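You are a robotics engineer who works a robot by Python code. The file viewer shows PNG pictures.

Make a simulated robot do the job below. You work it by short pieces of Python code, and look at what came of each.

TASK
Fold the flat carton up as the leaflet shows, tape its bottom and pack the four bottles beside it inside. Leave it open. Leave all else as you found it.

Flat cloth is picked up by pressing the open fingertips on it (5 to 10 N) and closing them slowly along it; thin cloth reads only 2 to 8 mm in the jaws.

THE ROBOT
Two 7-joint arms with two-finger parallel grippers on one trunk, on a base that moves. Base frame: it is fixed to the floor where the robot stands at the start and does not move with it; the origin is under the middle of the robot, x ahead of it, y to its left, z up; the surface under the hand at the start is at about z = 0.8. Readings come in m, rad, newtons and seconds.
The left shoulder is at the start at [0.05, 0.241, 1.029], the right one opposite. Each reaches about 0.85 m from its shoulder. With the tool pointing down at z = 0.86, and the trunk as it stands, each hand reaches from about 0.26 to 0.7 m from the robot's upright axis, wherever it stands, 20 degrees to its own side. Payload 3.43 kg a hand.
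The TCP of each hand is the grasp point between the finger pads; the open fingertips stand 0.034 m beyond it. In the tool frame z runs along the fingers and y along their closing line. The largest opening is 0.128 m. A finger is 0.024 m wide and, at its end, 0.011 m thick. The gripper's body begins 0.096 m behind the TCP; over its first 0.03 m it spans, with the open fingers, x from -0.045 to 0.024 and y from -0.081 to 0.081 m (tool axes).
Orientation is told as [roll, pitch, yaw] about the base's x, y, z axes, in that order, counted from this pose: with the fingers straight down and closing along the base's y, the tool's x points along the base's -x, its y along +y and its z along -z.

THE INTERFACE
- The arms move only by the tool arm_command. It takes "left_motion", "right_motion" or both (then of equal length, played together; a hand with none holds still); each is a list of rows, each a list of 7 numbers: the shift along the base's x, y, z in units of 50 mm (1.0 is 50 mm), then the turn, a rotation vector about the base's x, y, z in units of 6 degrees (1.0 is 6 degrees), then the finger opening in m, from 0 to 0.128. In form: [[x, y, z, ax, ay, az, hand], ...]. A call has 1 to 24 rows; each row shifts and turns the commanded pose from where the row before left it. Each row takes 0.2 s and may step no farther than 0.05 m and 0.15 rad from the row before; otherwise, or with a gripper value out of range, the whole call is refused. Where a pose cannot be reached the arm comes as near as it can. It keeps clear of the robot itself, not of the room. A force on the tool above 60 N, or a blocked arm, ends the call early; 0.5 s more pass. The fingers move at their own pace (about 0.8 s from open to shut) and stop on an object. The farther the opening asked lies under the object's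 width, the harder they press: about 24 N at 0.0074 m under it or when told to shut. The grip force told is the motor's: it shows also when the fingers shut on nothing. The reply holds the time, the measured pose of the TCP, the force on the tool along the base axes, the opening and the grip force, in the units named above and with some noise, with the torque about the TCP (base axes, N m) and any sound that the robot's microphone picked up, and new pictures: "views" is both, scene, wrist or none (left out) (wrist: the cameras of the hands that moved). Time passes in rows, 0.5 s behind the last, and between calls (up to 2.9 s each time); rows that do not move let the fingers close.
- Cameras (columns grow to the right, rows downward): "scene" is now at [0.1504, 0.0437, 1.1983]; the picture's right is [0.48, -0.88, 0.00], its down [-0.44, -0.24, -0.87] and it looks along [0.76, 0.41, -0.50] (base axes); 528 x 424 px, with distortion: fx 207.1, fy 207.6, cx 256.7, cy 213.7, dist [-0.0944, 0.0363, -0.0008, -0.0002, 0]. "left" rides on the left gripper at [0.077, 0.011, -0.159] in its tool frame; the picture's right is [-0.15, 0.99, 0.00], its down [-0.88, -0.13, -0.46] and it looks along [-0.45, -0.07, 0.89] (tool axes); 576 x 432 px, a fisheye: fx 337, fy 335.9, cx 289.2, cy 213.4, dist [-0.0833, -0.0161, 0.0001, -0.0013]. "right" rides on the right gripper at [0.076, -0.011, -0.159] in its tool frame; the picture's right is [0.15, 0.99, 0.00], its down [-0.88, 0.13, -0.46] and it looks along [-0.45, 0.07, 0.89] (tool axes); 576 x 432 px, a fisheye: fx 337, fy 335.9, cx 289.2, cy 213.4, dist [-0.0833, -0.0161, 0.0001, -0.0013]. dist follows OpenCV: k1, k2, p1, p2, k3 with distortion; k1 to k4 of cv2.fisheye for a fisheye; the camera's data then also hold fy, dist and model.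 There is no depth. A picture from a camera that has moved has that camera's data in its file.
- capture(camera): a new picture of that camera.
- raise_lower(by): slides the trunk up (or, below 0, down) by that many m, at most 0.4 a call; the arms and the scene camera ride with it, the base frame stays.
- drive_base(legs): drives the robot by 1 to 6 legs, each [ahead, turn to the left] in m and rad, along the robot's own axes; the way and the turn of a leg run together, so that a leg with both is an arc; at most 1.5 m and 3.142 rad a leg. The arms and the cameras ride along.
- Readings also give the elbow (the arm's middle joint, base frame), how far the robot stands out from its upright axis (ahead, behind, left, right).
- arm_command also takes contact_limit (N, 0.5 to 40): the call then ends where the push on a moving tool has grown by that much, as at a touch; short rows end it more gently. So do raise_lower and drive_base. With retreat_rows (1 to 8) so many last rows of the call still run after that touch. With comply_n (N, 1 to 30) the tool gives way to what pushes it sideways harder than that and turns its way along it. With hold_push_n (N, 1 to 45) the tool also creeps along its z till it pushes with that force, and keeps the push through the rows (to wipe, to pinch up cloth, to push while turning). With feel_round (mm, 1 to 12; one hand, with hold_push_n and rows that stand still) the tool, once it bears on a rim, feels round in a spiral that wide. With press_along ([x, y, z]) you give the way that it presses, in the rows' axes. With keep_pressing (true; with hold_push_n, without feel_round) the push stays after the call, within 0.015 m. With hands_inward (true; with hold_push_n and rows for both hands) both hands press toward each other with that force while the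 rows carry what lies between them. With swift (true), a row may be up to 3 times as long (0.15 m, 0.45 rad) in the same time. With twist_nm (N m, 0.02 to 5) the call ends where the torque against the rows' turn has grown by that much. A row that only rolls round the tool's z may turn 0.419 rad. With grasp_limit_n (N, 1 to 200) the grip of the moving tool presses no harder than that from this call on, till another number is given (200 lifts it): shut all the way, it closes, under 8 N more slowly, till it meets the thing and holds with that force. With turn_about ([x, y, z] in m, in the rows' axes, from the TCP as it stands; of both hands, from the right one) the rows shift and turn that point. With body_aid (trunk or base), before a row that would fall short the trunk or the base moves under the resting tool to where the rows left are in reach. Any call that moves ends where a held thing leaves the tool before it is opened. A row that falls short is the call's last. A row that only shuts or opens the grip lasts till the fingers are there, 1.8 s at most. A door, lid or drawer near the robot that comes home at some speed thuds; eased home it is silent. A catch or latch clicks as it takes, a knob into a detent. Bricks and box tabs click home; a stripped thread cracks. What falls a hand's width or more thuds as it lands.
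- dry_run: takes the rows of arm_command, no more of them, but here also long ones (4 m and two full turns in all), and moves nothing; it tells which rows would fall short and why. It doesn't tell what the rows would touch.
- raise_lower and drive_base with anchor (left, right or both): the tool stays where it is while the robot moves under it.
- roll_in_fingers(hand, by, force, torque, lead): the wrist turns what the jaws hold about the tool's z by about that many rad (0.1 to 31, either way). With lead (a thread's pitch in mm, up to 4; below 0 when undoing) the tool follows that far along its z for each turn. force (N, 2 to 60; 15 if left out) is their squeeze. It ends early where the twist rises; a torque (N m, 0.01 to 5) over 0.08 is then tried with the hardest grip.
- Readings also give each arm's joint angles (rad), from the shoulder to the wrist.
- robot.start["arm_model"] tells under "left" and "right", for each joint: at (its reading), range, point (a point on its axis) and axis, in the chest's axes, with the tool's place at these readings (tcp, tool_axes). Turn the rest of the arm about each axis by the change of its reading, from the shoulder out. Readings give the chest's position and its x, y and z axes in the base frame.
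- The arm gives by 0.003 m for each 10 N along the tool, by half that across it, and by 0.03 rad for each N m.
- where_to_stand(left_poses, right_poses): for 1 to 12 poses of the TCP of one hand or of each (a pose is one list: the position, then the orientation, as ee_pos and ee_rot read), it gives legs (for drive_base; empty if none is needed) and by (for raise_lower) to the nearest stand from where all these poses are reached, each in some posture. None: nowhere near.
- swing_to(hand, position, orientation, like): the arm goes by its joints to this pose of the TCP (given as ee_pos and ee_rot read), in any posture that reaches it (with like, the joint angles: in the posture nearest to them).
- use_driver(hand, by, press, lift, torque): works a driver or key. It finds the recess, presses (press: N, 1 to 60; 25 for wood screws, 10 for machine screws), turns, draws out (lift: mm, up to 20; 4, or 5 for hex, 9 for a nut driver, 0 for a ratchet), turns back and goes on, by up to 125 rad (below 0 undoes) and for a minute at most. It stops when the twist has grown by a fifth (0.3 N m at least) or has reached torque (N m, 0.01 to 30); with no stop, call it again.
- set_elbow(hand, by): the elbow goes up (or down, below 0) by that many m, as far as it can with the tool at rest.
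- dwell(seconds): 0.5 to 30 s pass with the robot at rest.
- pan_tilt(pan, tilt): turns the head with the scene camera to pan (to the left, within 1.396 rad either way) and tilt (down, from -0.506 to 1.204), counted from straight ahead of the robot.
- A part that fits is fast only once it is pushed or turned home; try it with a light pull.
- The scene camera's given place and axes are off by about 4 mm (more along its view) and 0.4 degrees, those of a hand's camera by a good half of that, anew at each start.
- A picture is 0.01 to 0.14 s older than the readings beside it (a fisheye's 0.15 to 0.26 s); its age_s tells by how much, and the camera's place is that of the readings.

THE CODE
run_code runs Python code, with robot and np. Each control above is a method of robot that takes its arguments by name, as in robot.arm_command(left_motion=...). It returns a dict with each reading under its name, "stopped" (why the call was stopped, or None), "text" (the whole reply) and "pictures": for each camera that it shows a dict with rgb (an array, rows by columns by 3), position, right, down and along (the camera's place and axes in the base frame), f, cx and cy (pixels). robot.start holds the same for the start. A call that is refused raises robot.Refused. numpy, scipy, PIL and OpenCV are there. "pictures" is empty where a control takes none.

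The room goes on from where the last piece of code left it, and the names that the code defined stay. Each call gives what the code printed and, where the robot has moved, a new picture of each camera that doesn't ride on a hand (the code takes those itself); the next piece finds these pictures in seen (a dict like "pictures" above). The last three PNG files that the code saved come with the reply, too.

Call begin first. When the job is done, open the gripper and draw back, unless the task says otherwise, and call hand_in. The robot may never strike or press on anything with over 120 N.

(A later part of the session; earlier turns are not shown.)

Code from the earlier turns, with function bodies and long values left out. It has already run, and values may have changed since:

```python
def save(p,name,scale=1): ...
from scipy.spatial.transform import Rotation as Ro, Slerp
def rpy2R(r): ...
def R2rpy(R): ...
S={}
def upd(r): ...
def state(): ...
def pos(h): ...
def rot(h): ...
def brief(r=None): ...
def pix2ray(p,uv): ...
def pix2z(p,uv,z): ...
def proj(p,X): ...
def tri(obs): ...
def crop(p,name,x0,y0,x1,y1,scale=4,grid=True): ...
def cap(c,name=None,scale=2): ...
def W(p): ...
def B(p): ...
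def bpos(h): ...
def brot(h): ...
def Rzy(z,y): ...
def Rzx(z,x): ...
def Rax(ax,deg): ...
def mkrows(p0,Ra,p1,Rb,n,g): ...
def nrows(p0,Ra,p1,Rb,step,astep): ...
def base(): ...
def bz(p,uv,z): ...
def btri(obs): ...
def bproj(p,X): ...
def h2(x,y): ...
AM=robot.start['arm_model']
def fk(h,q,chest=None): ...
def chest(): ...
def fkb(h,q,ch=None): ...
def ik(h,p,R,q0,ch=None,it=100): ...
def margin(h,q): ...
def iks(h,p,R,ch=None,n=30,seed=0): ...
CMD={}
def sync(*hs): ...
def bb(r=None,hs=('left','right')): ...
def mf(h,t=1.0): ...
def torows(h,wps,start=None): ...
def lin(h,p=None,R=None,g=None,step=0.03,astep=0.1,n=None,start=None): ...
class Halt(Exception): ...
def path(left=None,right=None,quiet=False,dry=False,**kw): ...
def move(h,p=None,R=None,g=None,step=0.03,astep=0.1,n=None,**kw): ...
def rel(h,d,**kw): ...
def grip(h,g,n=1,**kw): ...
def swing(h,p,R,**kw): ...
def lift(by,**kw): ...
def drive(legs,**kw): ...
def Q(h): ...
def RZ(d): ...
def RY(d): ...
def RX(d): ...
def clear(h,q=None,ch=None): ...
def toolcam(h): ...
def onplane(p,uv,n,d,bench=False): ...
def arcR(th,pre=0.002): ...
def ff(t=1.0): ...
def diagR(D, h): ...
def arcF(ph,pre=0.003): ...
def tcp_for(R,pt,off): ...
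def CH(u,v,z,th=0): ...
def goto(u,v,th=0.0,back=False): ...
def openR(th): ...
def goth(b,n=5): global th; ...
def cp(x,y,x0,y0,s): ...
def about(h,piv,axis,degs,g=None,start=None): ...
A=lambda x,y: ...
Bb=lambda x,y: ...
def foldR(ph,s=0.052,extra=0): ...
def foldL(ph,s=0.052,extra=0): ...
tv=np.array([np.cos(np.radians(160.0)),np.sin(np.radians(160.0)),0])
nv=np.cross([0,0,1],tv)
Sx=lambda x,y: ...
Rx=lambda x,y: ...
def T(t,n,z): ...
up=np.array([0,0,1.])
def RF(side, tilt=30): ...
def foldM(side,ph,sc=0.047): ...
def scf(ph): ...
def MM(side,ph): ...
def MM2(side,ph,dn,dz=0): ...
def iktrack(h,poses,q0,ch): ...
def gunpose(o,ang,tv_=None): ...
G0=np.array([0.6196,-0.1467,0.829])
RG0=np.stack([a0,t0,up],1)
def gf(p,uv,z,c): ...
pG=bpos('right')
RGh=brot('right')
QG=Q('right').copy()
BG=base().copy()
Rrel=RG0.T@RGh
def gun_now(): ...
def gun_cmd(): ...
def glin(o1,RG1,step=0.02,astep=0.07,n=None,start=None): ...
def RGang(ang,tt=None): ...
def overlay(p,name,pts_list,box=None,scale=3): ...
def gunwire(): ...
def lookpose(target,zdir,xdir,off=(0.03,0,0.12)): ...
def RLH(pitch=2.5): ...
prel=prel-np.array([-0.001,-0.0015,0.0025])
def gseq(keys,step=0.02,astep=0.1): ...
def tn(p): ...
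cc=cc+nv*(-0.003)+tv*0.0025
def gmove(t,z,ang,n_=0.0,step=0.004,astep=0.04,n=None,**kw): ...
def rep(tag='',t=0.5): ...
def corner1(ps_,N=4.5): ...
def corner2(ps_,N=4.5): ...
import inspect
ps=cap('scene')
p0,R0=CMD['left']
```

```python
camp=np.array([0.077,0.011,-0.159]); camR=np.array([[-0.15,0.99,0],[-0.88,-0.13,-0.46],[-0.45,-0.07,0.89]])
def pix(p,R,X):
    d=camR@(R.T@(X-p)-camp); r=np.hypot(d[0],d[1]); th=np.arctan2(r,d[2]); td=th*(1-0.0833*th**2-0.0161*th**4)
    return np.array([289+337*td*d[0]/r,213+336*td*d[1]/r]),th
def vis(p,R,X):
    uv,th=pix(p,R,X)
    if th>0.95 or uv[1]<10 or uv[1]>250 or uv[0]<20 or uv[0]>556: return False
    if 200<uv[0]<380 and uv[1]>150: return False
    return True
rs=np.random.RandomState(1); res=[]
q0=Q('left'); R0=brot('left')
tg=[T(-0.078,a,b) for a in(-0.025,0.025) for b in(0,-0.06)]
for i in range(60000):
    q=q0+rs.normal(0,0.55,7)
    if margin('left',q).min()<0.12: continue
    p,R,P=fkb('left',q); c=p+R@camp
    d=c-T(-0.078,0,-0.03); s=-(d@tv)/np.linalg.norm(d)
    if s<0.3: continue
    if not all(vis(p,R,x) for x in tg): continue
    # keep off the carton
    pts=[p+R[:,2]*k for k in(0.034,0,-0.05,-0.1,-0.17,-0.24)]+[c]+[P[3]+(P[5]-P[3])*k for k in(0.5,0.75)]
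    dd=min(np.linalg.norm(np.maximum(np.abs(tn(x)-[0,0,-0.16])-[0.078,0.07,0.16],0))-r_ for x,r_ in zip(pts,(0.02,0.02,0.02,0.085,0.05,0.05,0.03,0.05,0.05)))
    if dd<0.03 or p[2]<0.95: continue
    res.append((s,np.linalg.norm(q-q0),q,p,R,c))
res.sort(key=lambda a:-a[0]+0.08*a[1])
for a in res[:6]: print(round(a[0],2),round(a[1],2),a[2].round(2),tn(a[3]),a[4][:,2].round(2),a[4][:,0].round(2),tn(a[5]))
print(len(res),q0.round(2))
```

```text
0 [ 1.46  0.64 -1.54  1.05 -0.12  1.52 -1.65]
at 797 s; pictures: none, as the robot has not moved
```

```python
rs=np.random.RandomState(2); res=[]
rg=np.array(AM['left']['range']); ch0=chest(); sh=fkb('left',q0)[2][1]
cand=[]
for i in range(200000):
    R=Ro.random(random_state=rs).as_matrix()
    c=T(rs.uniform(-0.22,-0.11),rs.uniform(-0.25,0.0),rs.uniform(-0.05,0.22))
    p=c-R@camp; wr=p-R[:,2]*0.236
    if np.linalg.norm(wr-sh)>0.60: continue
    if not all(vis(p,R,x) for x in tg): continue
    d=c-T(-0.078,0,-0.03); s=-(d@tv)/np.linalg.norm(d)
    pts=[p+R[:,2]*k for k in(0.034,0,-0.05,-0.11,-0.17,-0.24)]+[c]
    dd=min(np.linalg.norm(np.maximum(np.abs(tn(x)-[0,0,-0.16])-[0.078,0.07,0.16],0))-r_ for x,r_ in zip(pts,(0.02,0.02,0.02,0.085,0.05,0.05,0.03)))
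    if dd<0.025: continue
    cand.append((s,p,R,c))
cand.sort(key=lambda a:-a[0]); print(len(cand))
for s,p,R,c in cand[:60]:
    q,e=ik('left',p,R,q0)
    if e<1e-3: res.append((s,np.linalg.norm(q-q0),q,p,R,c))
for a in res[:10]: print(round(a[0],2),round(a[1],2),a[2].round(2),tn(a[3]),a[4][:,2].round(2),a[4][:,0].round(2),tn(a[5]))
```

```text
109
0.3 2.29 [ 2.14 -0.16 -2.44  0.75 -0.92  1.37 -0.04] [-0.109  -0.1211  0.0327] [ 0.33  0.27 -0.91] [ 0.77 -0.63  0.09] [-0.1446 -0.0281  0.179 ]
0.3 2.27 [ 2.04  0.04 -2.41  0.71 -0.59  1.3   0.18] [-0.1065 -0.1318 -0.0103] [ 0.15 -0.14 -0.98] [ 0.96 -0.2   0.18] [-0.1521 -0.1448  0.1602]
0.3 1.73 [ 1.82  0.19 -2.19  0.6  -0.51  1.19 -0.31] [-0.1333 -0.148  -0.0574] [ 0.17 -0.47 -0.87] [ 0.85 -0.37  0.36] [-0.1526 -0.1941  0.1124]
0.3 2.51 [ 1.97  0.06 -2.12  0.69  0.09  1.34  0.62] [-0.0891  0.0726  0.1053] [-0.19 -0.84 -0.51] [ 0.92  0.03 -0.39] [-0.144  -0.0845  0.1657]
0.27 2.47 [ 2.02  0.09 -2.18  0.69  0.05  1.15  0.54] [-0.1389  0.0285  0.1205] [ 0.07 -0.84 -0.54] [ 0.97  0.19 -0.17] [-0.1521 -0.1277  0.2027]
0.27 1.98 [ 2.08 -0.1  -2.28  0.58 -0.82  1.41 -0.35] [-0.1236 -0.0959  0.0459] [ 0.27  0.01 -0.96] [ 0.63 -0.76  0.17] [-0.1446 -0.0319  0.2096]
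0.26 2.42 [ 2.01  0.03 -2.13  0.62 -0.01  1.44  0.51] [-0.08    0.0585  0.11  ] [-0.2  -0.76 -0.62] [ 0.97 -0.06 -0.24] [-0.1438 -0.0808  0.1985]
0.26 2.41 [ 2.06 -0.01 -2.41  0.63 -0.55  1.51  0.32] [-0.0735 -0.119   0.0112] [ 0.02 -0.08 -1.  ] [ 1.   -0.07  0.02] [-0.1437 -0.1409  0.1722]
0.26 2.43 [ 1.99  0.17 -2.13  0.82  0.11  1.1   0.53] [-0.1226  0.0372  0.1134] [ 0.01 -0.89 -0.45] [ 0.95  0.15 -0.28] [-0.1417 -0.1287  0.1721]
0.25 1.62 [ 1.98  0.05 -2.15  0.67 -0.75  1.12 -0.68] [-0.1642 -0.0898  0.019 ] [ 0.33 -0.32 -0.89] [ 0.35 -0.83  0.43] [-0.1376 -0.0603  0.1915]
at 797 s; pictures: none, as the robot has not moved
```

```python
_,_,qv,pv,Rv,_=res[2]
sync('left'); pA,RA=CMD['left']
w=lin('left',T(0.04,-0.11,0.09),RA,0.012)
w+=lin('left',T(-0.10,-0.15,0.06),Rv,0.012,start=w[-1][:2]) if True else []
w+=lin('left',pv,Rv,0.012,start=w[-1][:2])
print(len(w)); r=path(left=w,dry=True)
```

```text
39
left hand would fall short: row 4, 5, 6, 7, 8, 9, 10, 11, 12, 13, 14, 15, 16, 17, 18, 19, 20 (row 4: joint 6 at its end (1 is at the shoulder); short by 0.009 m and 0.175 rad; no clear posture reaches the last pose from here; it does with the tool turned by [-0.017, -0.017, -0.524] rad about the base axes; with body_aid the robot looks for a place from which the rows are in reach)
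at 798 s; pictures: scene
```

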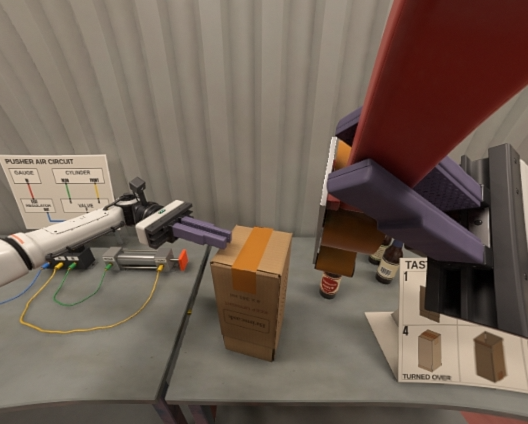

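```python
sync('left'); pA,RA=CMD['left']
move('left',pA+np.array([-0.02,0.02,0.05]),RZ(20)@RA,0.012)
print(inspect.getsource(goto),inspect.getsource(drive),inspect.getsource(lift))
drive([[-0.30,0]])
print(base(),chest()[0])
```

```text
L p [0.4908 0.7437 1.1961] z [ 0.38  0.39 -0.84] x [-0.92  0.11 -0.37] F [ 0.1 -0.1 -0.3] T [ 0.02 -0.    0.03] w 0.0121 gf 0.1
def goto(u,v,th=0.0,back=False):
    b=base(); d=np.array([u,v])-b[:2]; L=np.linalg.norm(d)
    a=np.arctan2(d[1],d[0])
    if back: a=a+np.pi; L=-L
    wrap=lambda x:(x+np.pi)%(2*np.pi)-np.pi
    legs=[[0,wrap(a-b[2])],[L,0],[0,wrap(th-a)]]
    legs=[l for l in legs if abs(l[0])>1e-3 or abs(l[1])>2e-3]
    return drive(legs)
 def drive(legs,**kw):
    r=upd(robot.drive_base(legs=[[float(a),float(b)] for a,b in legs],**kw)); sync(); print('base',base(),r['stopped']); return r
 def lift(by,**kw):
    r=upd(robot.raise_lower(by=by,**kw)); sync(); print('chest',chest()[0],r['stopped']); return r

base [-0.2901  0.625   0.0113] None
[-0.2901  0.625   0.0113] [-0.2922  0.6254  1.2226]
at 802 s; pictures: scene
```

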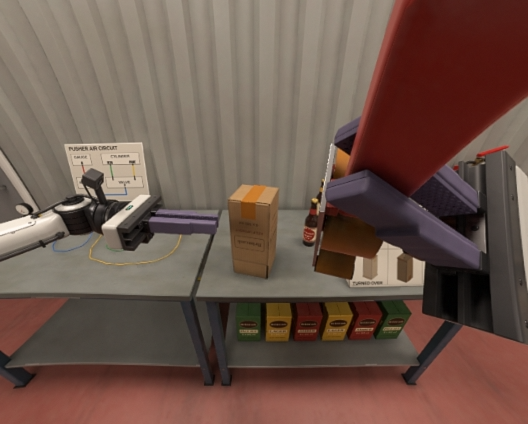

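```python
R0=np.diag([-1.,1.,-1.]); sync()
for h_ in('left','right'):
    p_,R_,P_=fkb(h_,Q(h_)); print(h_,(p_-bpos(h_)).round(4),Ro.from_matrix(R_@brot(h_).T).as_rotvec().round(3))
bb()
PROT={k:globals()[k].copy() for k in('R0','RB','RD','RU','RLo','RRo','RH','RHL','F0','G0','RG0','pG','RGh','Rrel','prel','up')}
def chk():
    for k,v in PROT.items():
        if not(np.shape(globals()[k])==v.shape and np.allclose(globals()[k],v)): print('CHANGED',k)
print(pG,RGh.round(2),QG,BG,G0,RG0.round(2)); print(Q('left').round(2),Q('right').round(2)); print(S['stands out'] if 'stands out' in S else [ (k,S[k]) for k in S if 'out' in k])
```

```text
left [ 0.0006 -0.001  -0.001 ] [ 0.003 -0.001 -0.   ]
right [ 0.0001 -0.0001  0.0002] [ 0.001  0.001 -0.001]
L p [0.1927 0.7386 1.1956] z [-0.   -1.   -0.06] x [ 0.   -0.06  1.  ] F [ 0.5 -0.1 -0.3] T [0.01 0.   0.01] w 0.0121 gf 0.0
R p [-0.0273  0.5546  1.3557] z [-0.19  0.86  0.48] x [-0.72 -0.45  0.53] F [ 0.1  0.3 -4.1] T [ 0.09  0.26 -0.05] w 0.0219 gf 24.0
[ 0.8246 -0.1125  0.8352] [[ 0.7   0.32  0.64]
 [ 0.24 -0.95  0.22]
 [ 0.68  0.   -0.74]] [ 1.354  0.3   -1.63   0.843 -2.032  0.668  0.572] [ 0.0502 -0.0622  0.1213] [ 0.6196 -0.1467  0.829 ] [[ 0.98  0.2   0.  ]
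 [-0.2   0.98  0.  ]
 [ 0.   -0.    1.  ]]
[ 1.5   1.01 -1.51  1.61 -0.11  0.99 -1.53] [ 0.61  0.97 -0.38  2.4  -0.04  0.59 -2.23]
[0.554, 0.28, 0.556, 0.565]
at 803 s; pictures: scene
```

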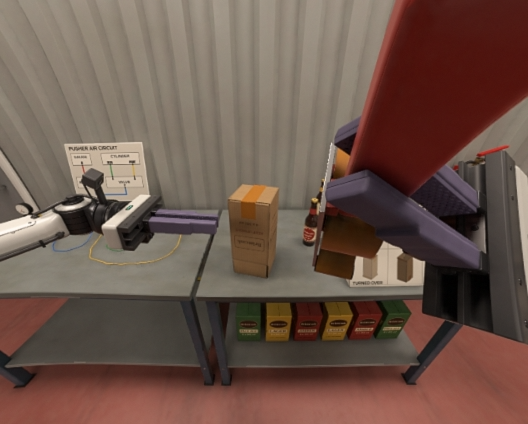

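```python
chG=CH(BG[0],BG[1],1.144,np.degrees(BG[2]))
qc,e_=ik('right',pG+np.array([-0.02,-0.07,0.26]),RGh,QG,chG); print(qc.round(2),e_,margin('right',qc).round(2))
def gunpts(p_,R_):
    RG=R_@Rrel.T; o=p_-RG@prel
    return o,RG,[(o,0.03),(o+RG@np.array([0.12,0,0]),0.062),(o+RG@np.array([0.06,0.02,0]),0.04),(p_,0.02),(o+RG@np.array([0.27,0.12,0]),0.02)]
qa=Q('right'); c_,Rc_=chest(); print('cam',B(cap('scene')['position'])-c_)
for s_ in np.linspace(0,1,11):
    q_=qa+(qc-qa)*s_; p_,R_,P_=fkb('right',q_); o_,RG_,pts_=gunpts(p_,R_)
    print(round(s_,1),'tcp',(p_-c_).round(2),'roller',(o_-c_).round(2),'hend',(pts_[-1][0]-c_).round(2),'a',RG_[:,0].round(2),'n',RG_[:,2].round(2),'dL',round(min(np.linalg.norm(x-bpos('left'))-r for x,r in pts_),2))
print(bpos('left')-c_)
```

```text
[ 1.77  0.54 -1.51  1.09 -1.76  1.1   0.39] 4.8478647175010745e-05 [1.2  0.94 1.06 1.05 1.1  0.9  2.61]
cam [0.1623 0.0023 0.172 ]
0.0 tcp [ 0.27 -0.07  0.13] roller [ 0.38 -0.11 -0.04] hend [ 0.21 -0.05  0.2 ] a [-0.23  0.08  0.97] n [-0.35 -0.94 -0.  ] dL 0.21
0.1 tcp [ 0.31 -0.06  0.11] roller [ 0.4  -0.11 -0.06] hend [ 0.26 -0.03  0.18] a [-0.11  0.19  0.97] n [-0.3  -0.94  0.15] dL 0.18
0.2 tcp [ 0.35 -0.04  0.09] roller [ 0.42 -0.12 -0.09] hend [ 0.31 -0.    0.16] a [0.01 0.33 0.94] n [-0.26 -0.91  0.32] dL 0.15
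0.3 tcp [ 0.39 -0.02  0.06] roller [ 0.44 -0.13 -0.11] hend [0.36 0.03 0.12] a [0.16 0.47 0.87] n [-0.2  -0.84  0.5 ] dL 0.13
0.4 tcp [ 0.44 -0.01  0.03] roller [ 0.45 -0.15 -0.13] hend [0.42 0.05 0.08] a [0.32 0.59 0.74] n [-0.15 -0.74  0.66] dL 0.12
0.5 tcp [ 0.49 -0.01 -0.01] roller [ 0.46 -0.17 -0.14] hend [0.49 0.07 0.04] a [0.49 0.67 0.56] n [-0.1  -0.6   0.79] dL 0.06
0.6 tcp [ 0.54 -0.01 -0.04] roller [ 0.47 -0.19 -0.14] hend [ 0.56  0.06 -0.01] a [0.66 0.66 0.36] n [-0.04 -0.45  0.89] dL 0.07
0.7 tcp [ 0.59 -0.04 -0.07] roller [ 0.48 -0.2  -0.12] hend [ 0.63  0.04 -0.05] a [0.82 0.55 0.17] n [ 0.   -0.3   0.95] dL 0.14
0.8 tcp [ 0.65 -0.08 -0.08] roller [ 0.49 -0.21 -0.1 ] hend [ 0.7  -0.01 -0.08] a [0.94 0.33 0.02] n [ 0.03 -0.17  0.98] dL 0.24
0.9 tcp [ 0.7  -0.13 -0.08] roller [ 0.5  -0.21 -0.08] hend [ 0.77 -0.09 -0.08] a [ 1.    0.03 -0.04] n [ 0.04 -0.07  1.  ] dL 0.28
1.0 tcp [ 0.74 -0.2  -0.05] roller [ 0.53 -0.22 -0.05] hend [ 0.82 -0.18 -0.05] a [ 0.95 -0.31 -0.  ] n [ 0. -0.  1.] dL 0.3
[ 0.485   0.1133 -0.027 ]
at 803 s; pictures: none, as the robot has not moved
```

```python
c_,Rc_=chest()
Rl_=Rzx([1,0.1,-0.15],[0,0,1]); pl_=c_+np.array([0.60,0.32,0.08])
move('left',pl_,Rl_,0.012,dry=True)
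```

```text
every row is in reach
at 803 s; pictures: scene
```

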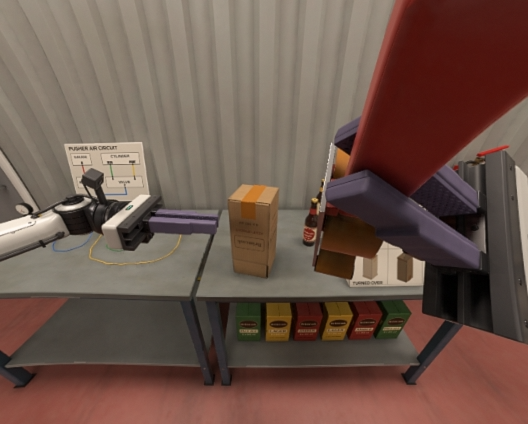

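```python
move('left',pl_,Rl_,0.012); print(Q('left').round(2))
goto(-0.25,-0.1,0.12); bb(); chk()
```

```text
L p [0.3091 0.9487 1.3024] z [ 0.98  0.1  -0.15] x [0.15 0.02 0.99] F [ 0.5 -0.2  0.3] T [ 0.02 -0.03 -0.06] w 0.0121 gf 0.1
[ 2.22  1.14 -1.93  2.07 -2.58  1.01  1.38]
base [-0.2549 -0.079   0.0893] None
L p [0.3177 0.2867 1.3014] z [ 0.97  0.18 -0.15] x [0.15 0.03 0.99] F [-0.3 -0.5 -0.1] T [ 0.03  0.02 -0.01] w 0.0121 gf 0.1
R p [ 0.0159 -0.132   1.3562] z [-0.25  0.84  0.48] x [-0.68 -0.51  0.53] F [-0.5  0.2 -3.9] T [0.05 0.3  0.  ] w 0.0219 gf 24.1
at 819 s; pictures: scene
```

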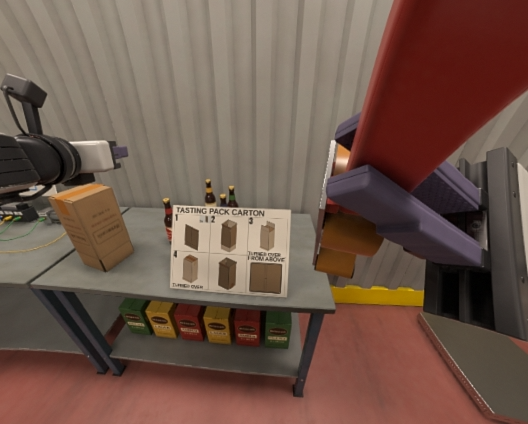

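```python
sync(); qa=Q('right'); w_=[]
for s_ in np.linspace(0,1,49)[1:]:
    p_,R_,P_=fkb('right',qa+(qc-qa)*s_); w_.append((p_,R_,0.0))
print(max(np.linalg.norm(w_[i+1][0]-w_[i][0]) for i in range(47)),max(Ro.from_matrix(w_[i+1][1]@w_[i][1].T).magnitude() for i in range(47)))
r=path(right=w_,dry=True)
if 'every row' in r['text']:
    path(right=w_); print(Q('right').round(2),qc.round(2)); print(gun_now())
```

```text
0.01890103079321081 0.07466063077772452
every row is in reach
R p [ 0.4963 -0.2236  1.1729] z [ 0.65  0.2  -0.74] x [0.7  0.22 0.68] F [-0.1  0.7 -3.8] T [ 0.19 -0.3   0.02] w 0.0219 gf 24.1
[ 2.09  0.46 -2.17  1.09 -1.25  0.79  0.38] [ 1.77  0.54 -1.51  1.09 -1.76  1.1   0.39]
(array([ 0.2892, -0.2537,  1.1683]), array([[ 0.9741,  0.2262, -0.0045],
       [-0.2262,  0.9741,  0.0009],
       [ 0.0046,  0.0001,  1.    ]]))
at 831 s; pictures: scene
```

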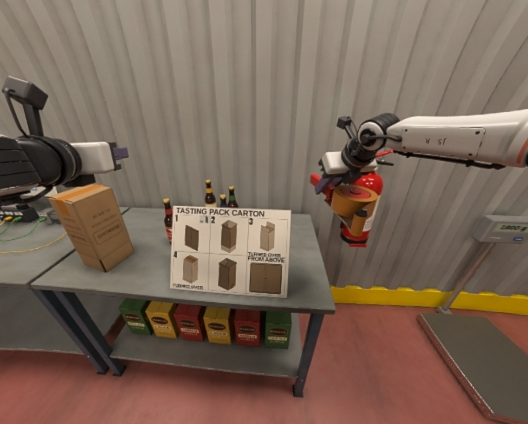

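```python
drive([[0,0.03],[0.295,0]]); bb(); print(clear('right'),clear('left'))
pl_=np.array([0.76,0.30,1.22]); Rl_=Rzx([0.75,0.6,-0.3],[0,0,1])
r=move('left',pl_,Rl_,0.012,dry=True)
print([pix(pl_,Rl_,x)[0].round() for x in tg], tn(pl_+Rl_@camp))
```

```text
base [ 0.0434 -0.0422  0.1163] None
L p [0.6056 0.3391 1.3009] z [ 0.97  0.21 -0.15] x [0.15 0.03 0.99] F [ 0.1 -0.1  0.5] T [0.02 0.02 0.02] w 0.0121 gf 0.0
R p [ 0.7983 -0.1661  1.1735] z [ 0.64  0.22 -0.74] x [0.7  0.24 0.67] F [-1.7  0.5 -4.4] T [ 0.22 -0.29  0.04] w 0.0219 gf 23.9
{'leaf': 0.204, 'red': 0.529, 'blue': 0.323, 'green': 0.334, 'yellow': 0.475, 'tab': 0.396} {'leaf': 0.199, 'red': 0.283, 'blue': 0.323, 'green': 0.396, 'yellow': 0.441, 'tab': 0.466}
every row is in reach
[array([ 32., 255.]), array([ 54., 280.]), array([ 32., 279.]), array([ 56., 305.])] [-0.296   0.3564  0.2239]
at 834 s; pictures: scene
```

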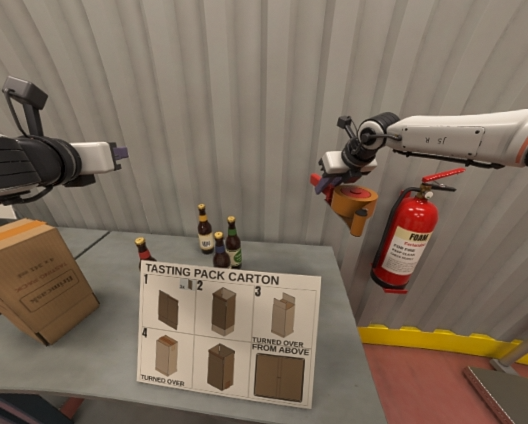

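```python
pl_=np.array([0.76,0.33,1.2]); Rl_=Rzx([0.62,0.68,-0.42],[0,0,1])
r=move('left',pl_,Rl_,0.012,dry=True)
if 'every row' in r['text']:
    move('left',pl_,Rl_,0.012); robot.dwell(seconds=0.5)
    pl=cap('left','l.png'); uv_=bproj(pl,T(-0.078,0,-0.03)); print(uv_)
    uv_=np.ravel(uv_); crop(pl,'c.png',max(0,int(uv_[0])-60),int(uv_[1])-50,int(uv_[0])+70,int(uv_[1])+80,7)
```

```text
every row is in reach
L p [0.7615 0.3279 1.2037] z [ 0.62  0.67 -0.42] x [0.29 0.31 0.91] F [-0.2 -0.1 -0.1] T [-0.02  0.03  0.  ] w 0.0121 gf 0.1
[[ 54.188  240.9978]]
at 837 s; pictures: scene, l.png, c.png
```

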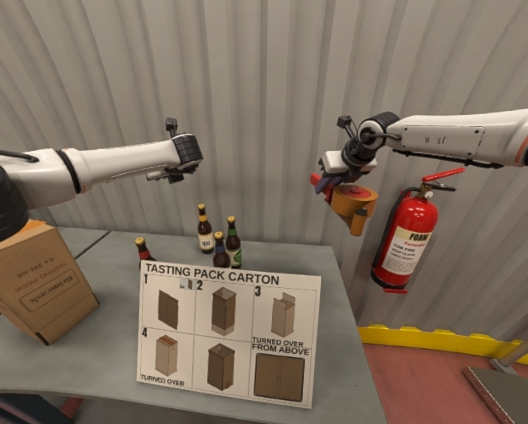

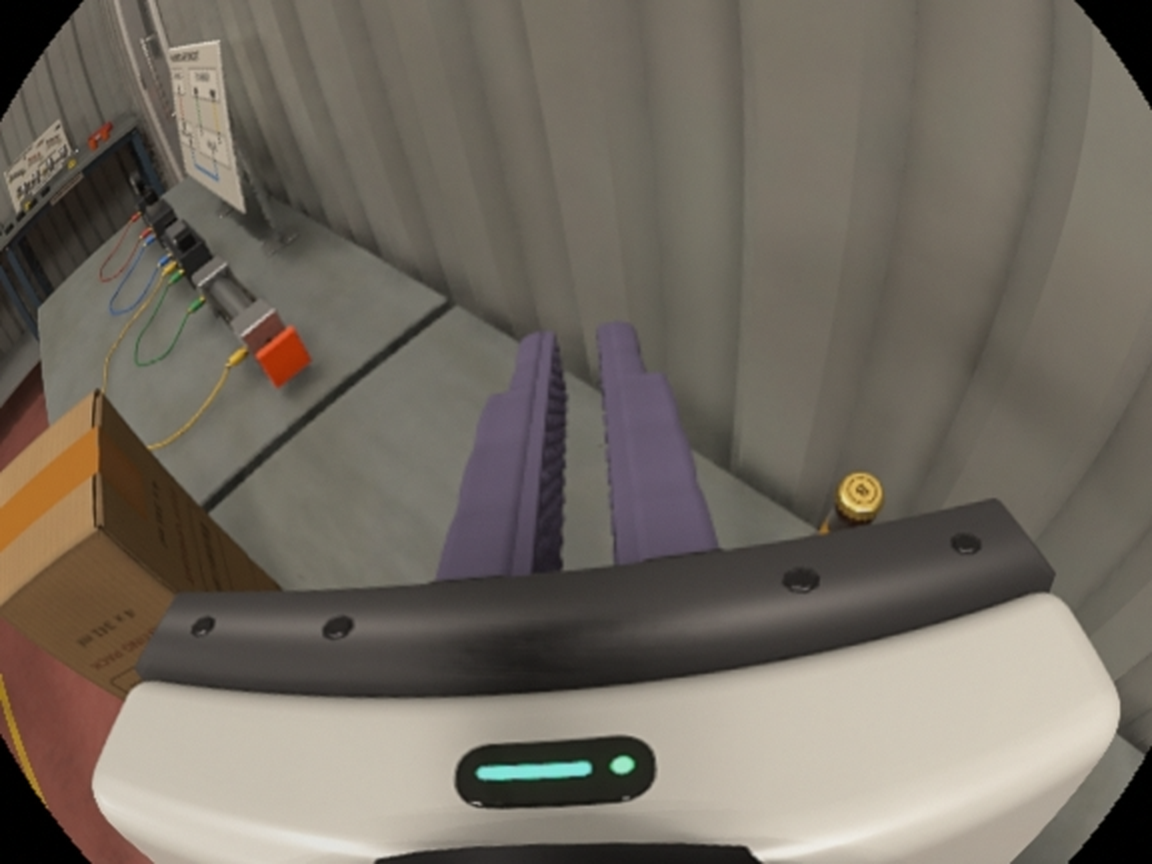

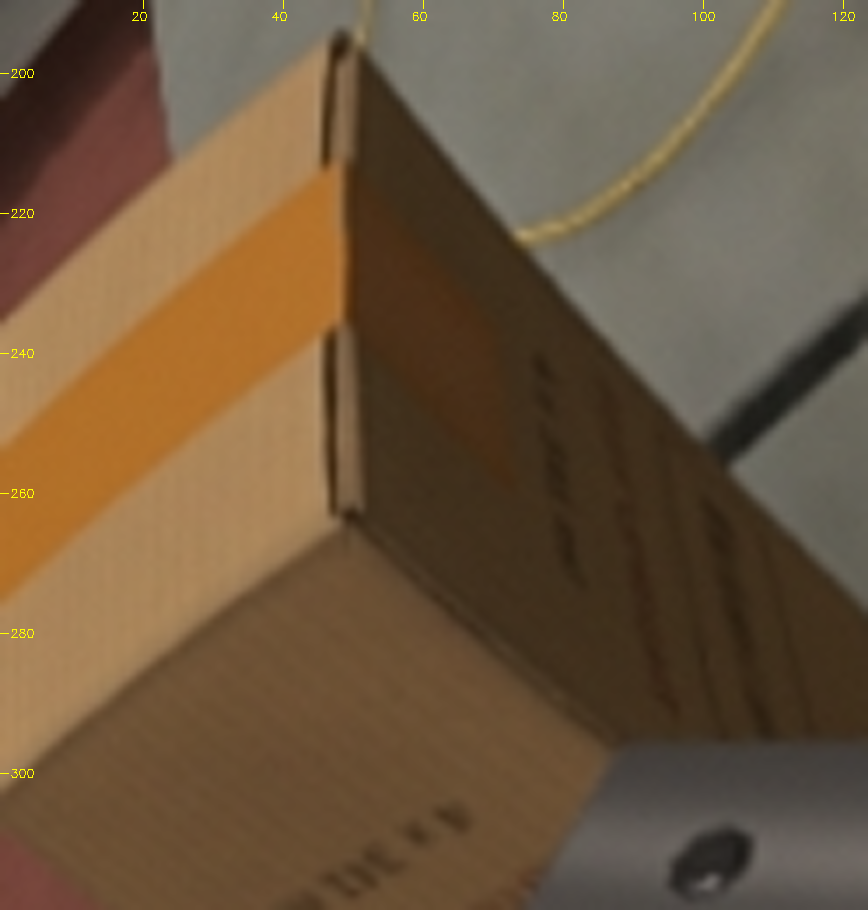

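```python
move('left',[0.60,0.38,1.33],Rzx([1,0.2,-0.15],[0,0,1]),0.012)
lift(-0.075); bb(); print(clear('right'),clear('left'))
w_=lin('right',pG+np.array([-0.02,-0.07,0.22]),RGh,0.0,step=0.02)
w2_=lin('right',pG+np.array([0,-0.005,0.03]),RGh,0.0,step=0.02,start=w_[-1][:2])
path(right=w_+w2_,dry=True)
q_=Q('right')
for p_,R_,g_ in (w_+w2_)[::2]+[(pG,RGh,0)]:
    q_,e_=ik('right',p_,R_,q_); print(p_.round(3),q_.round(2),round(e_,4),clear('right',q_))
```

```text
L p [0.5997 0.3823 1.3306] z [ 0.97  0.19 -0.15] x [0.15 0.02 0.99] F [-0.8 -0.1  0.1] T [-0.03 -0.01  0.  ] w 0.0121 gf 0.0
chest [ 0.0434 -0.0477  1.1487] None
L p [0.6014 0.3815 1.2567] z [ 0.97  0.19 -0.15] x [0.15 0.02 0.99] F [0.2 0.6 0.1] T [ 0.01 -0.01 -0.01] w 0.0121 gf 0.0
R p [ 0.7975 -0.1673  1.097 ] z [ 0.64  0.21 -0.74] x [0.7  0.24 0.67] F [ 0.   0.5 -3.7] T [ 0.21 -0.32  0.  ] w 0.0219 gf 24.2
{'leaf': 0.157, 'red': 0.504, 'blue': 0.282, 'green': 0.293, 'yellow': 0.446, 'tab': 0.32} {'leaf': 0.155, 'red': 0.237, 'blue': 0.307, 'green': 0.386, 'yellow': 0.424, 'tab': 0.42}
every row is in reach
[ 0.8   -0.172  1.083] [ 2.07  0.47 -2.17  1.1  -1.27  0.78  0.38] 0.0 {'leaf': 0.152, 'red': 0.504, 'blue': 0.279, 'green': 0.29, 'yellow': 0.445, 'tab': 0.307}
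[ 0.805 -0.183  1.055] [ 2.03  0.49 -2.19  1.11 -1.29  0.72  0.38] 0.0 {'leaf': 0.146, 'red': 0.508, 'blue': 0.277, 'green': 0.286, 'yellow': 0.444, 'tab': 0.279}
[ 0.808 -0.171  1.021] [ 1.97  0.46 -2.22  1.1  -1.33  0.65  0.43] 0.0 {'leaf': 0.139, 'red': 0.49, 'blue': 0.255, 'green': 0.264, 'yellow': 0.425, 'tab': 0.244}
[ 0.812 -0.159  0.986] [ 1.91  0.42 -2.24  1.08 -1.36  0.59  0.48] 0.0 {'leaf': 0.129, 'red': 0.473, 'blue': 0.235, 'green': 0.245, 'yellow': 0.408, 'tab': 0.21}
[ 0.815 -0.147  0.952] [ 1.85  0.37 -2.26  1.04 -1.39  0.54  0.52] 0.0 {'leaf': 0.108, 'red': 0.454, 'blue': 0.22, 'green': 0.229, 'yellow': 0.388, 'tab': 0.175}
[ 0.819 -0.135  0.917] [ 1.77  0.32 -2.28  0.98 -1.41  0.49  0.55] 0.0 {'leaf': 0.088, 'red': 0.438, 'blue': 0.2, 'green': 0.208, 'yellow': 0.37, 'tab': 0.141}
[ 0.823 -0.123  0.882] [ 1.69  0.27 -2.28  0.89 -1.41  0.45  0.55] 0.0001 {'leaf': 0.072, 'red': 0.423, 'blue': 0.182, 'green': 0.19, 'yellow': 0.354, 'tab': 0.106}
[ 0.825 -0.113  0.835] [ 1.57  0.2  -2.28  0.76 -1.41  0.4   0.53] 0.0002 {'leaf': 0.059, 'red': 0.412, 'blue': 0.17, 'green': 0.178, 'yellow': 0.343, 'tab': 0.059}
at 842 s; pictures: scene
```

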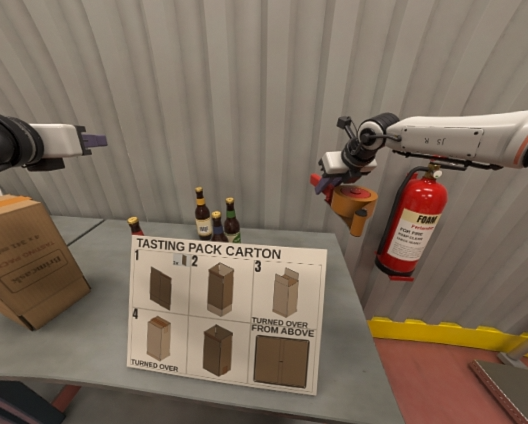

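```python
path(right=w_+w2_); print(Q('right').round(2),clear('right')); print(gun_now())
pr=cap('right','r.png')
```

```text
R p [ 0.8251 -0.1133  0.8669] z [ 0.64  0.22 -0.74] x [0.7  0.24 0.67] F [-0.1  1.2 -4.1] T [ 0.21 -0.34  0.  ] w 0.0219 gf 23.4
[ 1.59  0.26 -2.12  0.82 -1.54  0.5   0.53] {'leaf': 0.064, 'red': 0.413, 'blue': 0.171, 'green': 0.178, 'yellow': 0.343, 'tab': 0.091}
(array([ 0.6188, -0.1488,  0.8639]), array([[ 0.9797,  0.2004,  0.0033],
       [-0.2004,  0.9797, -0.0004],
       [-0.0033, -0.0002,  1.    ]]))
at 845 s; pictures: scene, r.png
```

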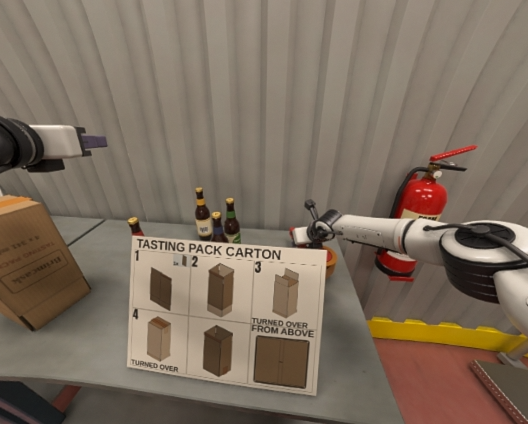

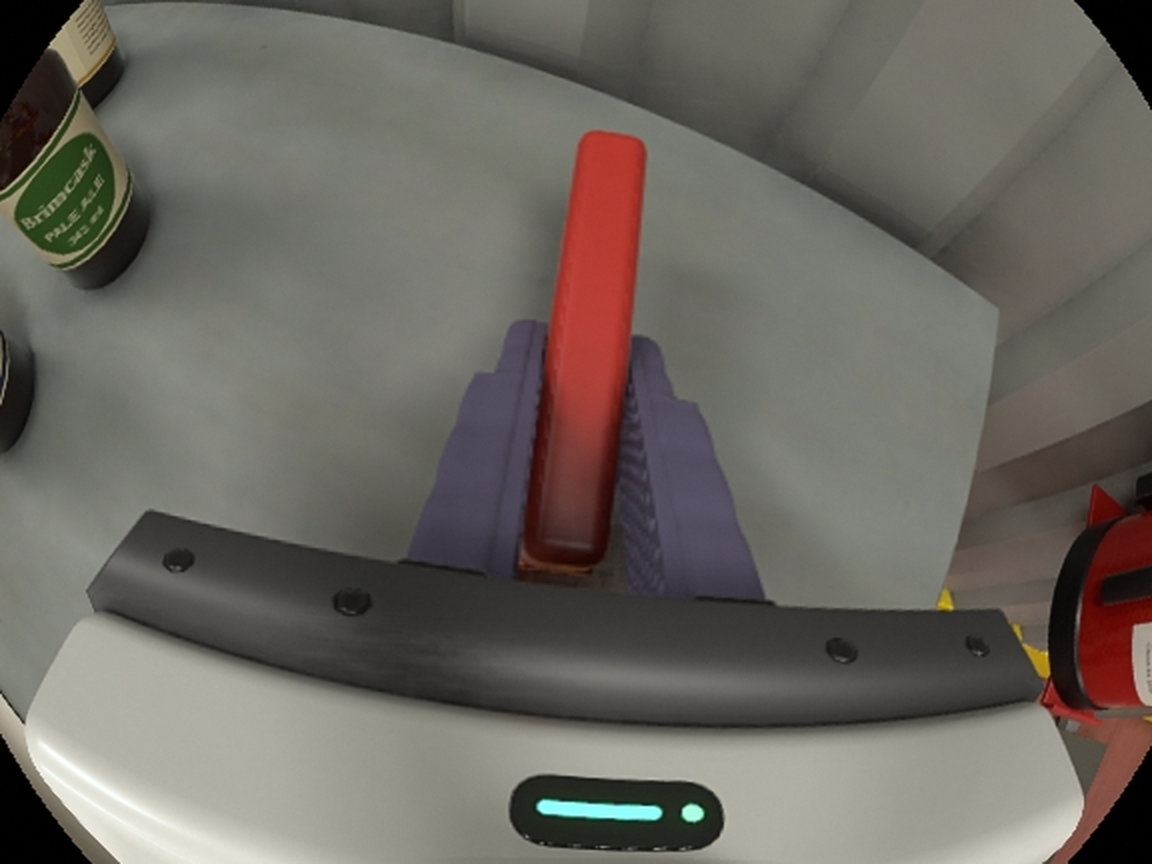

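```python
move('right',pG+np.array([0,0,0.010]),RGh,0.0,step=0.006); print(ff(0.5))
move('right',pG+np.array([0,0,-0.004]),RGh,0.0,step=0.002,contact_limit=4); print(ff(0.5),bpos('right')-pG)
```

```text
R p [ 0.8254 -0.1114  0.8472] z [ 0.64  0.22 -0.74] x [0.7  0.24 0.67] F [ 0.2  0.8 -3.9] T [ 0.17 -0.3   0.01] w 0.0219 gf 23.9
(array([0.15, 0.12, 0.02]), array([-0.01, -0.07, -4.  ]))
R p [ 0.8257 -0.1116  0.8357] z [ 0.64  0.22 -0.74] x [0.7  0.24 0.67] F [-0.4  0.1 -1.7] T [ 0.12 -0.29  0.03] w 0.0219 gf 24.6
STOPPED stopped in row 7 (right hand): the force on the tool changed by as much as was asked; the commanded pose now lies on the row's line, as far along as the tool got
(array([-0.07,  0.22,  0.11]), array([-0.16,  0.14, -2.51])) [0.0012 0.001  0.0006]
at 850 s; pictures: scene
```

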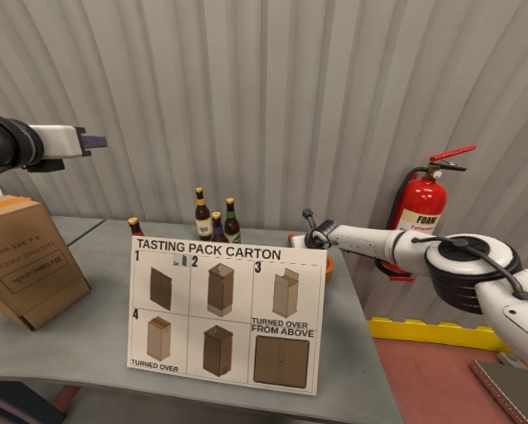

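```python
rel('right',(0,0,-0.001),n=2)
grip('right',0.028,4); grip('right',0.05,3)
pr=cap('right','r0.png')
move('right',CMD['right'][0]-RGh[:,2]*0.04+np.array([0,0,0.01]),RGh,0.05,step=0.01)
move('right',pG+np.array([-0.04,-0.07,0.22]),RGh,0.05,step=0.02); print(clear('right'))
pr=cap('right','r.png')
```

```text
R p [ 0.8255 -0.1111  0.8357] z [ 0.64  0.21 -0.74] x [0.7  0.24 0.67] F [-0.6 -1.2 -1.1] T [ 0.06 -0.24  0.06] w 0.0219 gf 23.9
R p [ 0.8251 -0.1111  0.8342] z [ 0.64  0.22 -0.74] x [0.7  0.24 0.68] F [ 0.7  0.5 -0.8] T [-0.   -0.02 -0.01] w 0.0277 gf 0.1
R p [ 0.8251 -0.1111  0.8342] z [ 0.64  0.21 -0.74] x [0.7  0.24 0.68] F [-0.5  0.  -0.3] T [-0.01 -0.    0.02] w 0.05 gf 0.1
R p [ 0.7997 -0.1208  0.8736] z [ 0.64  0.21 -0.74] x [0.7  0.24 0.68] F [-0.1  0.1 -0.8] T [-0.    0.03  0.02] w 0.05 gf 0.0
R p [ 0.7861 -0.1808  1.055 ] z [ 0.64  0.22 -0.74] x [0.7  0.24 0.68] F [-0.1  0.1 -0.1] T [ 0.02 -0.02  0.02] w 0.05 gf 0.0
{'leaf': 0.128, 'red': 0.505, 'blue': 0.277, 'green': 0.293, 'yellow': 0.451, 'tab': 0.279}
at 857 s; pictures: scene, r0.png, r.png
```

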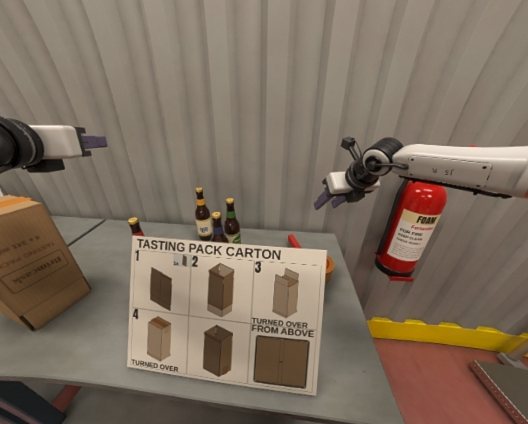

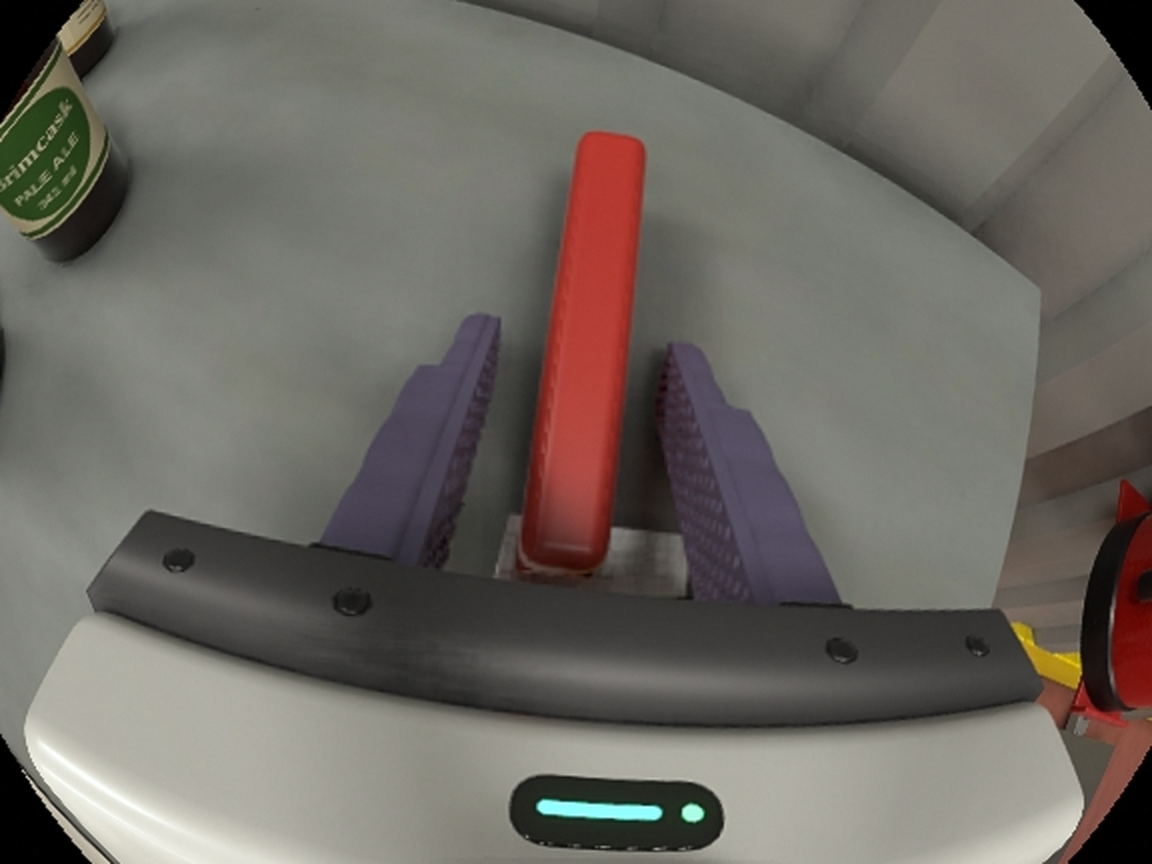

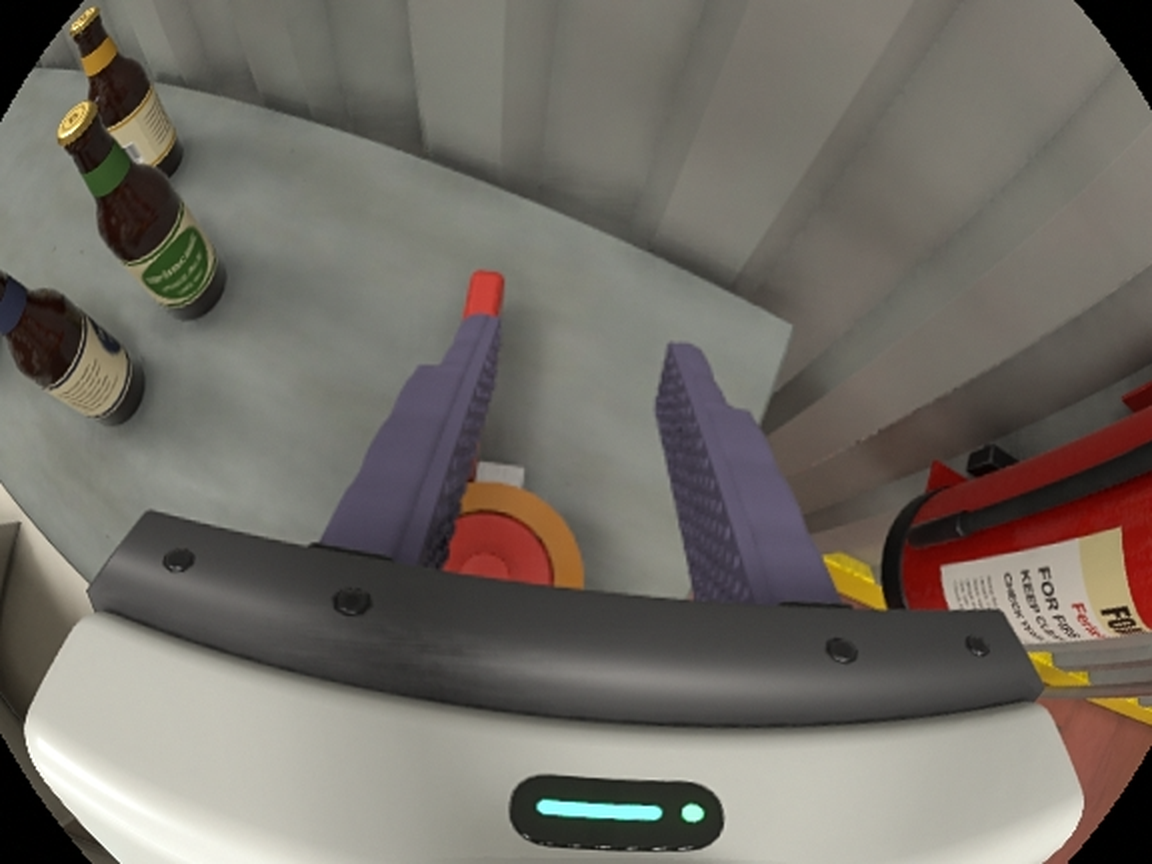

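```python
print(np.array(AM['right']['range']).round(2).T)
p_,R_,P_=fkb('right',np.zeros(7),CH(0,0,0)); print(P_.round(3),p_.round(3))
def bestq(h,p,R,ch,n=12,seed=0):
    o=iks(h,p,R,ch,n,seed); return o[0] if o else None
ch_=CH(0,0,1.22)
for tilt in(0,10,20):
  for d_ in(0.35,0.42,0.5,0.58):
    out=[]
    for z_ in(1.2,1.25,1.3,1.35,1.4):
        b_=None
        for xd in([1,0,0],[0,-1,0]):
            x=bestq('right',[d_,-0.2,z_],Rzx([np.sin(np.radians(tilt)),0,-np.cos(np.radians(tilt))],xd),ch_,6)
            if x and(b_ is None or x[0]>b_): b_=x[0]
        out.append(None if b_ is None else round(b_,2))
    print(tilt,d_,out)
```

```text
[[-1.15 -0.4  -2.57  0.03 -2.86 -2.01 -3.  ]
 [ 2.97  2.57  2.57  2.51  2.86  2.01  3.  ]]
[[ 0.05  -0.177  0.   ]
 [ 0.05  -0.241  0.   ]
 [ 0.05  -0.241 -0.093]
 [ 0.07  -0.241 -0.31 ]
 [ 0.05  -0.241 -0.406]
 [ 0.05  -0.241 -0.61 ]
 [ 0.05  -0.241 -0.665]] [ 0.05  -0.241 -0.846]
0 0.35 [np.float64(0.35), np.float64(0.21), np.float64(0.09), np.float64(0.0), np.float64(0.0)]
0 0.42 [np.float64(0.39), np.float64(0.24), np.float64(0.13), np.float64(0.03), np.float64(0.0)]
0 0.5 [np.float64(0.4), np.float64(0.25), np.float64(0.14), np.float64(0.0), None]
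0 0.58 [np.float64(0.3), np.float64(0.17), None, None, None]
10 0.35 [np.float64(0.41), np.float64(0.27), np.float64(0.13), np.float64(0.09), np.float64(0.04)]
10 0.42 [np.float64(0.48), np.float64(0.33), np.float64(0.19), np.float64(0.1), np.float64(0.01)]
10 0.5 [np.float64(0.45), np.float64(0.39), np.float64(0.25), np.float64(0.16), np.float64(0.03)]
10 0.58 [np.float64(0.45), np.float64(0.4), np.float64(0.25), np.float64(0.05), None]
20 0.35 [np.float64(0.27), np.float64(0.32), np.float64(0.19), np.float64(0.06), np.float64(0.02)]
20 0.42 [np.float64(0.46), np.float64(0.41), np.float64(0.28), np.float64(0.15), np.float64(0.09)]
20 0.5 [np.float64(0.48), np.float64(0.51), np.float64(0.38), np.float64(0.25), np.float64(0.17)]
20 0.58 [np.float64(0.53), np.float64(0.47), np.float64(0.44), np.float64(0.31), np.float64(0.14)]
at 857 s; pictures: none, as the robot has not moved
```

```python
def flip_poses(h,C,a0,N=7,gap=0.0,nvv=None,lift_=0.05):
    n_=nv if nvv is None else nvv
    zz=n_ if h=='left' else -n_
    out=[]
    for k in range(N):
        x_=Ro.from_rotvec(n_*np.radians(a0+180*k/(N-1))).apply(up)
        out.append((C-zz*(0.1025+gap)+np.array([0,0,lift_ if 0<k<N-1 else 0]),Rzx(zz,x_)))
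    return out
Cc=np.array([cc[0],cc[1],0.985])
print(cc)
seeds={'left':np.array([1.4,0.57,-1.54,1.2,-0.12,1.29,-1.67]),'right':np.array([0.96,0.58,-1.14,2.17,-0.46,0.48,-2.64])}
for bu,bv,bz_,bth in((0.03,0.68,1.15,0),(0.03,0.72,1.15,-8),(0.03,0.72,1.05,-8),(0.03,0.72,1.2,-8),(0.0,0.76,1.15,-15)):
    ch_=CH(bu,bv,bz_,bth); print(bu,bv,bz_,bth)
    for h_ in('left','right'):
        p_,R_=flip_poses(h_,Cc,0)[0]
        o_=iktrack(h_,[(p_,R_)]*3,seeds[h_],ch_)[-1]
        print('  ',h_,o_[0].round(2),round(o_[1],4),margin(h_,o_[0])[:6].min().round(2),clear(h_,o_[0],ch_))
```

```text
[0.5101 0.6471 0.    ]
0.03 0.68 1.15 0
   left [ 1.26  0.5  -1.54  0.85 -0.12  1.55 -1.83] 0.0 0.46 {'leaf': 0.501, 'red': 0.369, 'blue': 0.611, 'green': 0.645, 'yellow': 0.542, 'tab': 0.135}
   right [ 0.64  1.22 -1.05  1.97 -0.04  0.55 -2.  ] 0.0 0.55 {'leaf': 0.036, 'red': 0.107, 'blue': 0.283, 'green': 0.369, 'yellow': 0.374, 'tab': 0.135}
0.03 0.72 1.15 -8
   left [ 1.23  0.71 -1.52  1.12 -0.11  1.36 -1.84] 0.0 0.64 {'leaf': 0.501, 'red': 0.369, 'blue': 0.611, 'green': 0.645, 'yellow': 0.542, 'tab': 0.135}
   right [ 0.84  1.08 -1.19  1.79 -0.15  0.7  -1.87] 0.0 0.72 {'leaf': 0.036, 'red': 0.107, 'blue': 0.283, 'green': 0.369, 'yellow': 0.374, 'tab': 0.135}
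0.03 0.72 1.05 -8
   left [ 1.4   0.78 -1.49  1.26 -0.08  1.3  -1.65] 0.0002 0.7 {'leaf': 0.501, 'red': 0.369, 'blue': 0.611, 'green': 0.645, 'yellow': 0.542, 'tab': 0.135}
   right [ 1.12  1.17 -1.24  1.92 -0.15  0.64 -1.61] 0.0 0.59 {'leaf': 0.036, 'red': 0.107, 'blue': 0.283, 'green': 0.369, 'yellow': 0.374, 'tab': 0.135}
0.03 0.72 1.2 -8
   left [ 1.15  0.64 -1.53  0.99 -0.12  1.42 -1.93] 0.0 0.59 {'leaf': 0.501, 'red': 0.369, 'blue': 0.611, 'green': 0.645, 'yellow': 0.542, 'tab': 0.135}
   right [ 0.75  1.02 -1.18  1.69 -0.15  0.75 -1.98] 0.0 0.82 {'leaf': 0.036, 'red': 0.107, 'blue': 0.283, 'green': 0.369, 'yellow': 0.374, 'tab': 0.135}
0.0 0.76 1.15 -15
   left [ 1.21  0.76 -1.5   1.1  -0.08  1.32 -1.85] 0.0 0.69 {'leaf': 0.501, 'red': 0.369, 'blue': 0.611, 'green': 0.645, 'yellow': 0.542, 'tab': 0.135}
   right [ 1.04  0.86 -1.31  1.48 -0.18  0.9  -1.8 ] 0.0 1.04 {'leaf': 0.036, 'red': 0.107, 'blue': 0.283, 'green': 0.369, 'yellow': 0.374, 'tab': 0.135}
at 857 s; pictures: none, as the robot has not moved
```

```python
move('right',[0.68,-0.24,1.22],Rzx([0.85,0.2,-0.45],[0,0,1]),0.05); print(clear('right'),Q('right').round(2))
lift(0.05)
drive([[-0.36,0]]); bb()
```

```text
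R p [ 0.6779 -0.2407  1.2187] z [ 0.87  0.21 -0.45] x [0.44 0.1  0.89] F [-0.2  0.  -0.3] T [ 0.01 -0.02 -0.01] w 0.05 gf 0.1
{'leaf': 0.171, 'red': 0.603, 'blue': 0.412, 'green': 0.449, 'yellow': 0.598, 'tab': 0.413} [ 2.41  0.99 -2.05  1.87 -1.9   0.88  0.95]
chest [ 0.0429 -0.0466  1.1994] None
base [-0.3086 -0.0907  0.1143] None
L p [0.2471 0.3407 1.3051] z [ 0.97  0.2  -0.15] x [0.15 0.03 0.99] F [0.4 0.5 0.9] T [ 0.01  0.   -0.01] w 0.0121 gf 0.1
R p [ 0.3271 -0.2813  1.2697] z [ 0.87  0.2  -0.46] x [0.44 0.1  0.89] F [ 0.5 -0.2 -0.5] T [ 0.02 -0.    0.  ] w 0.05 gf 0.0
at 864 s; pictures: scene
```

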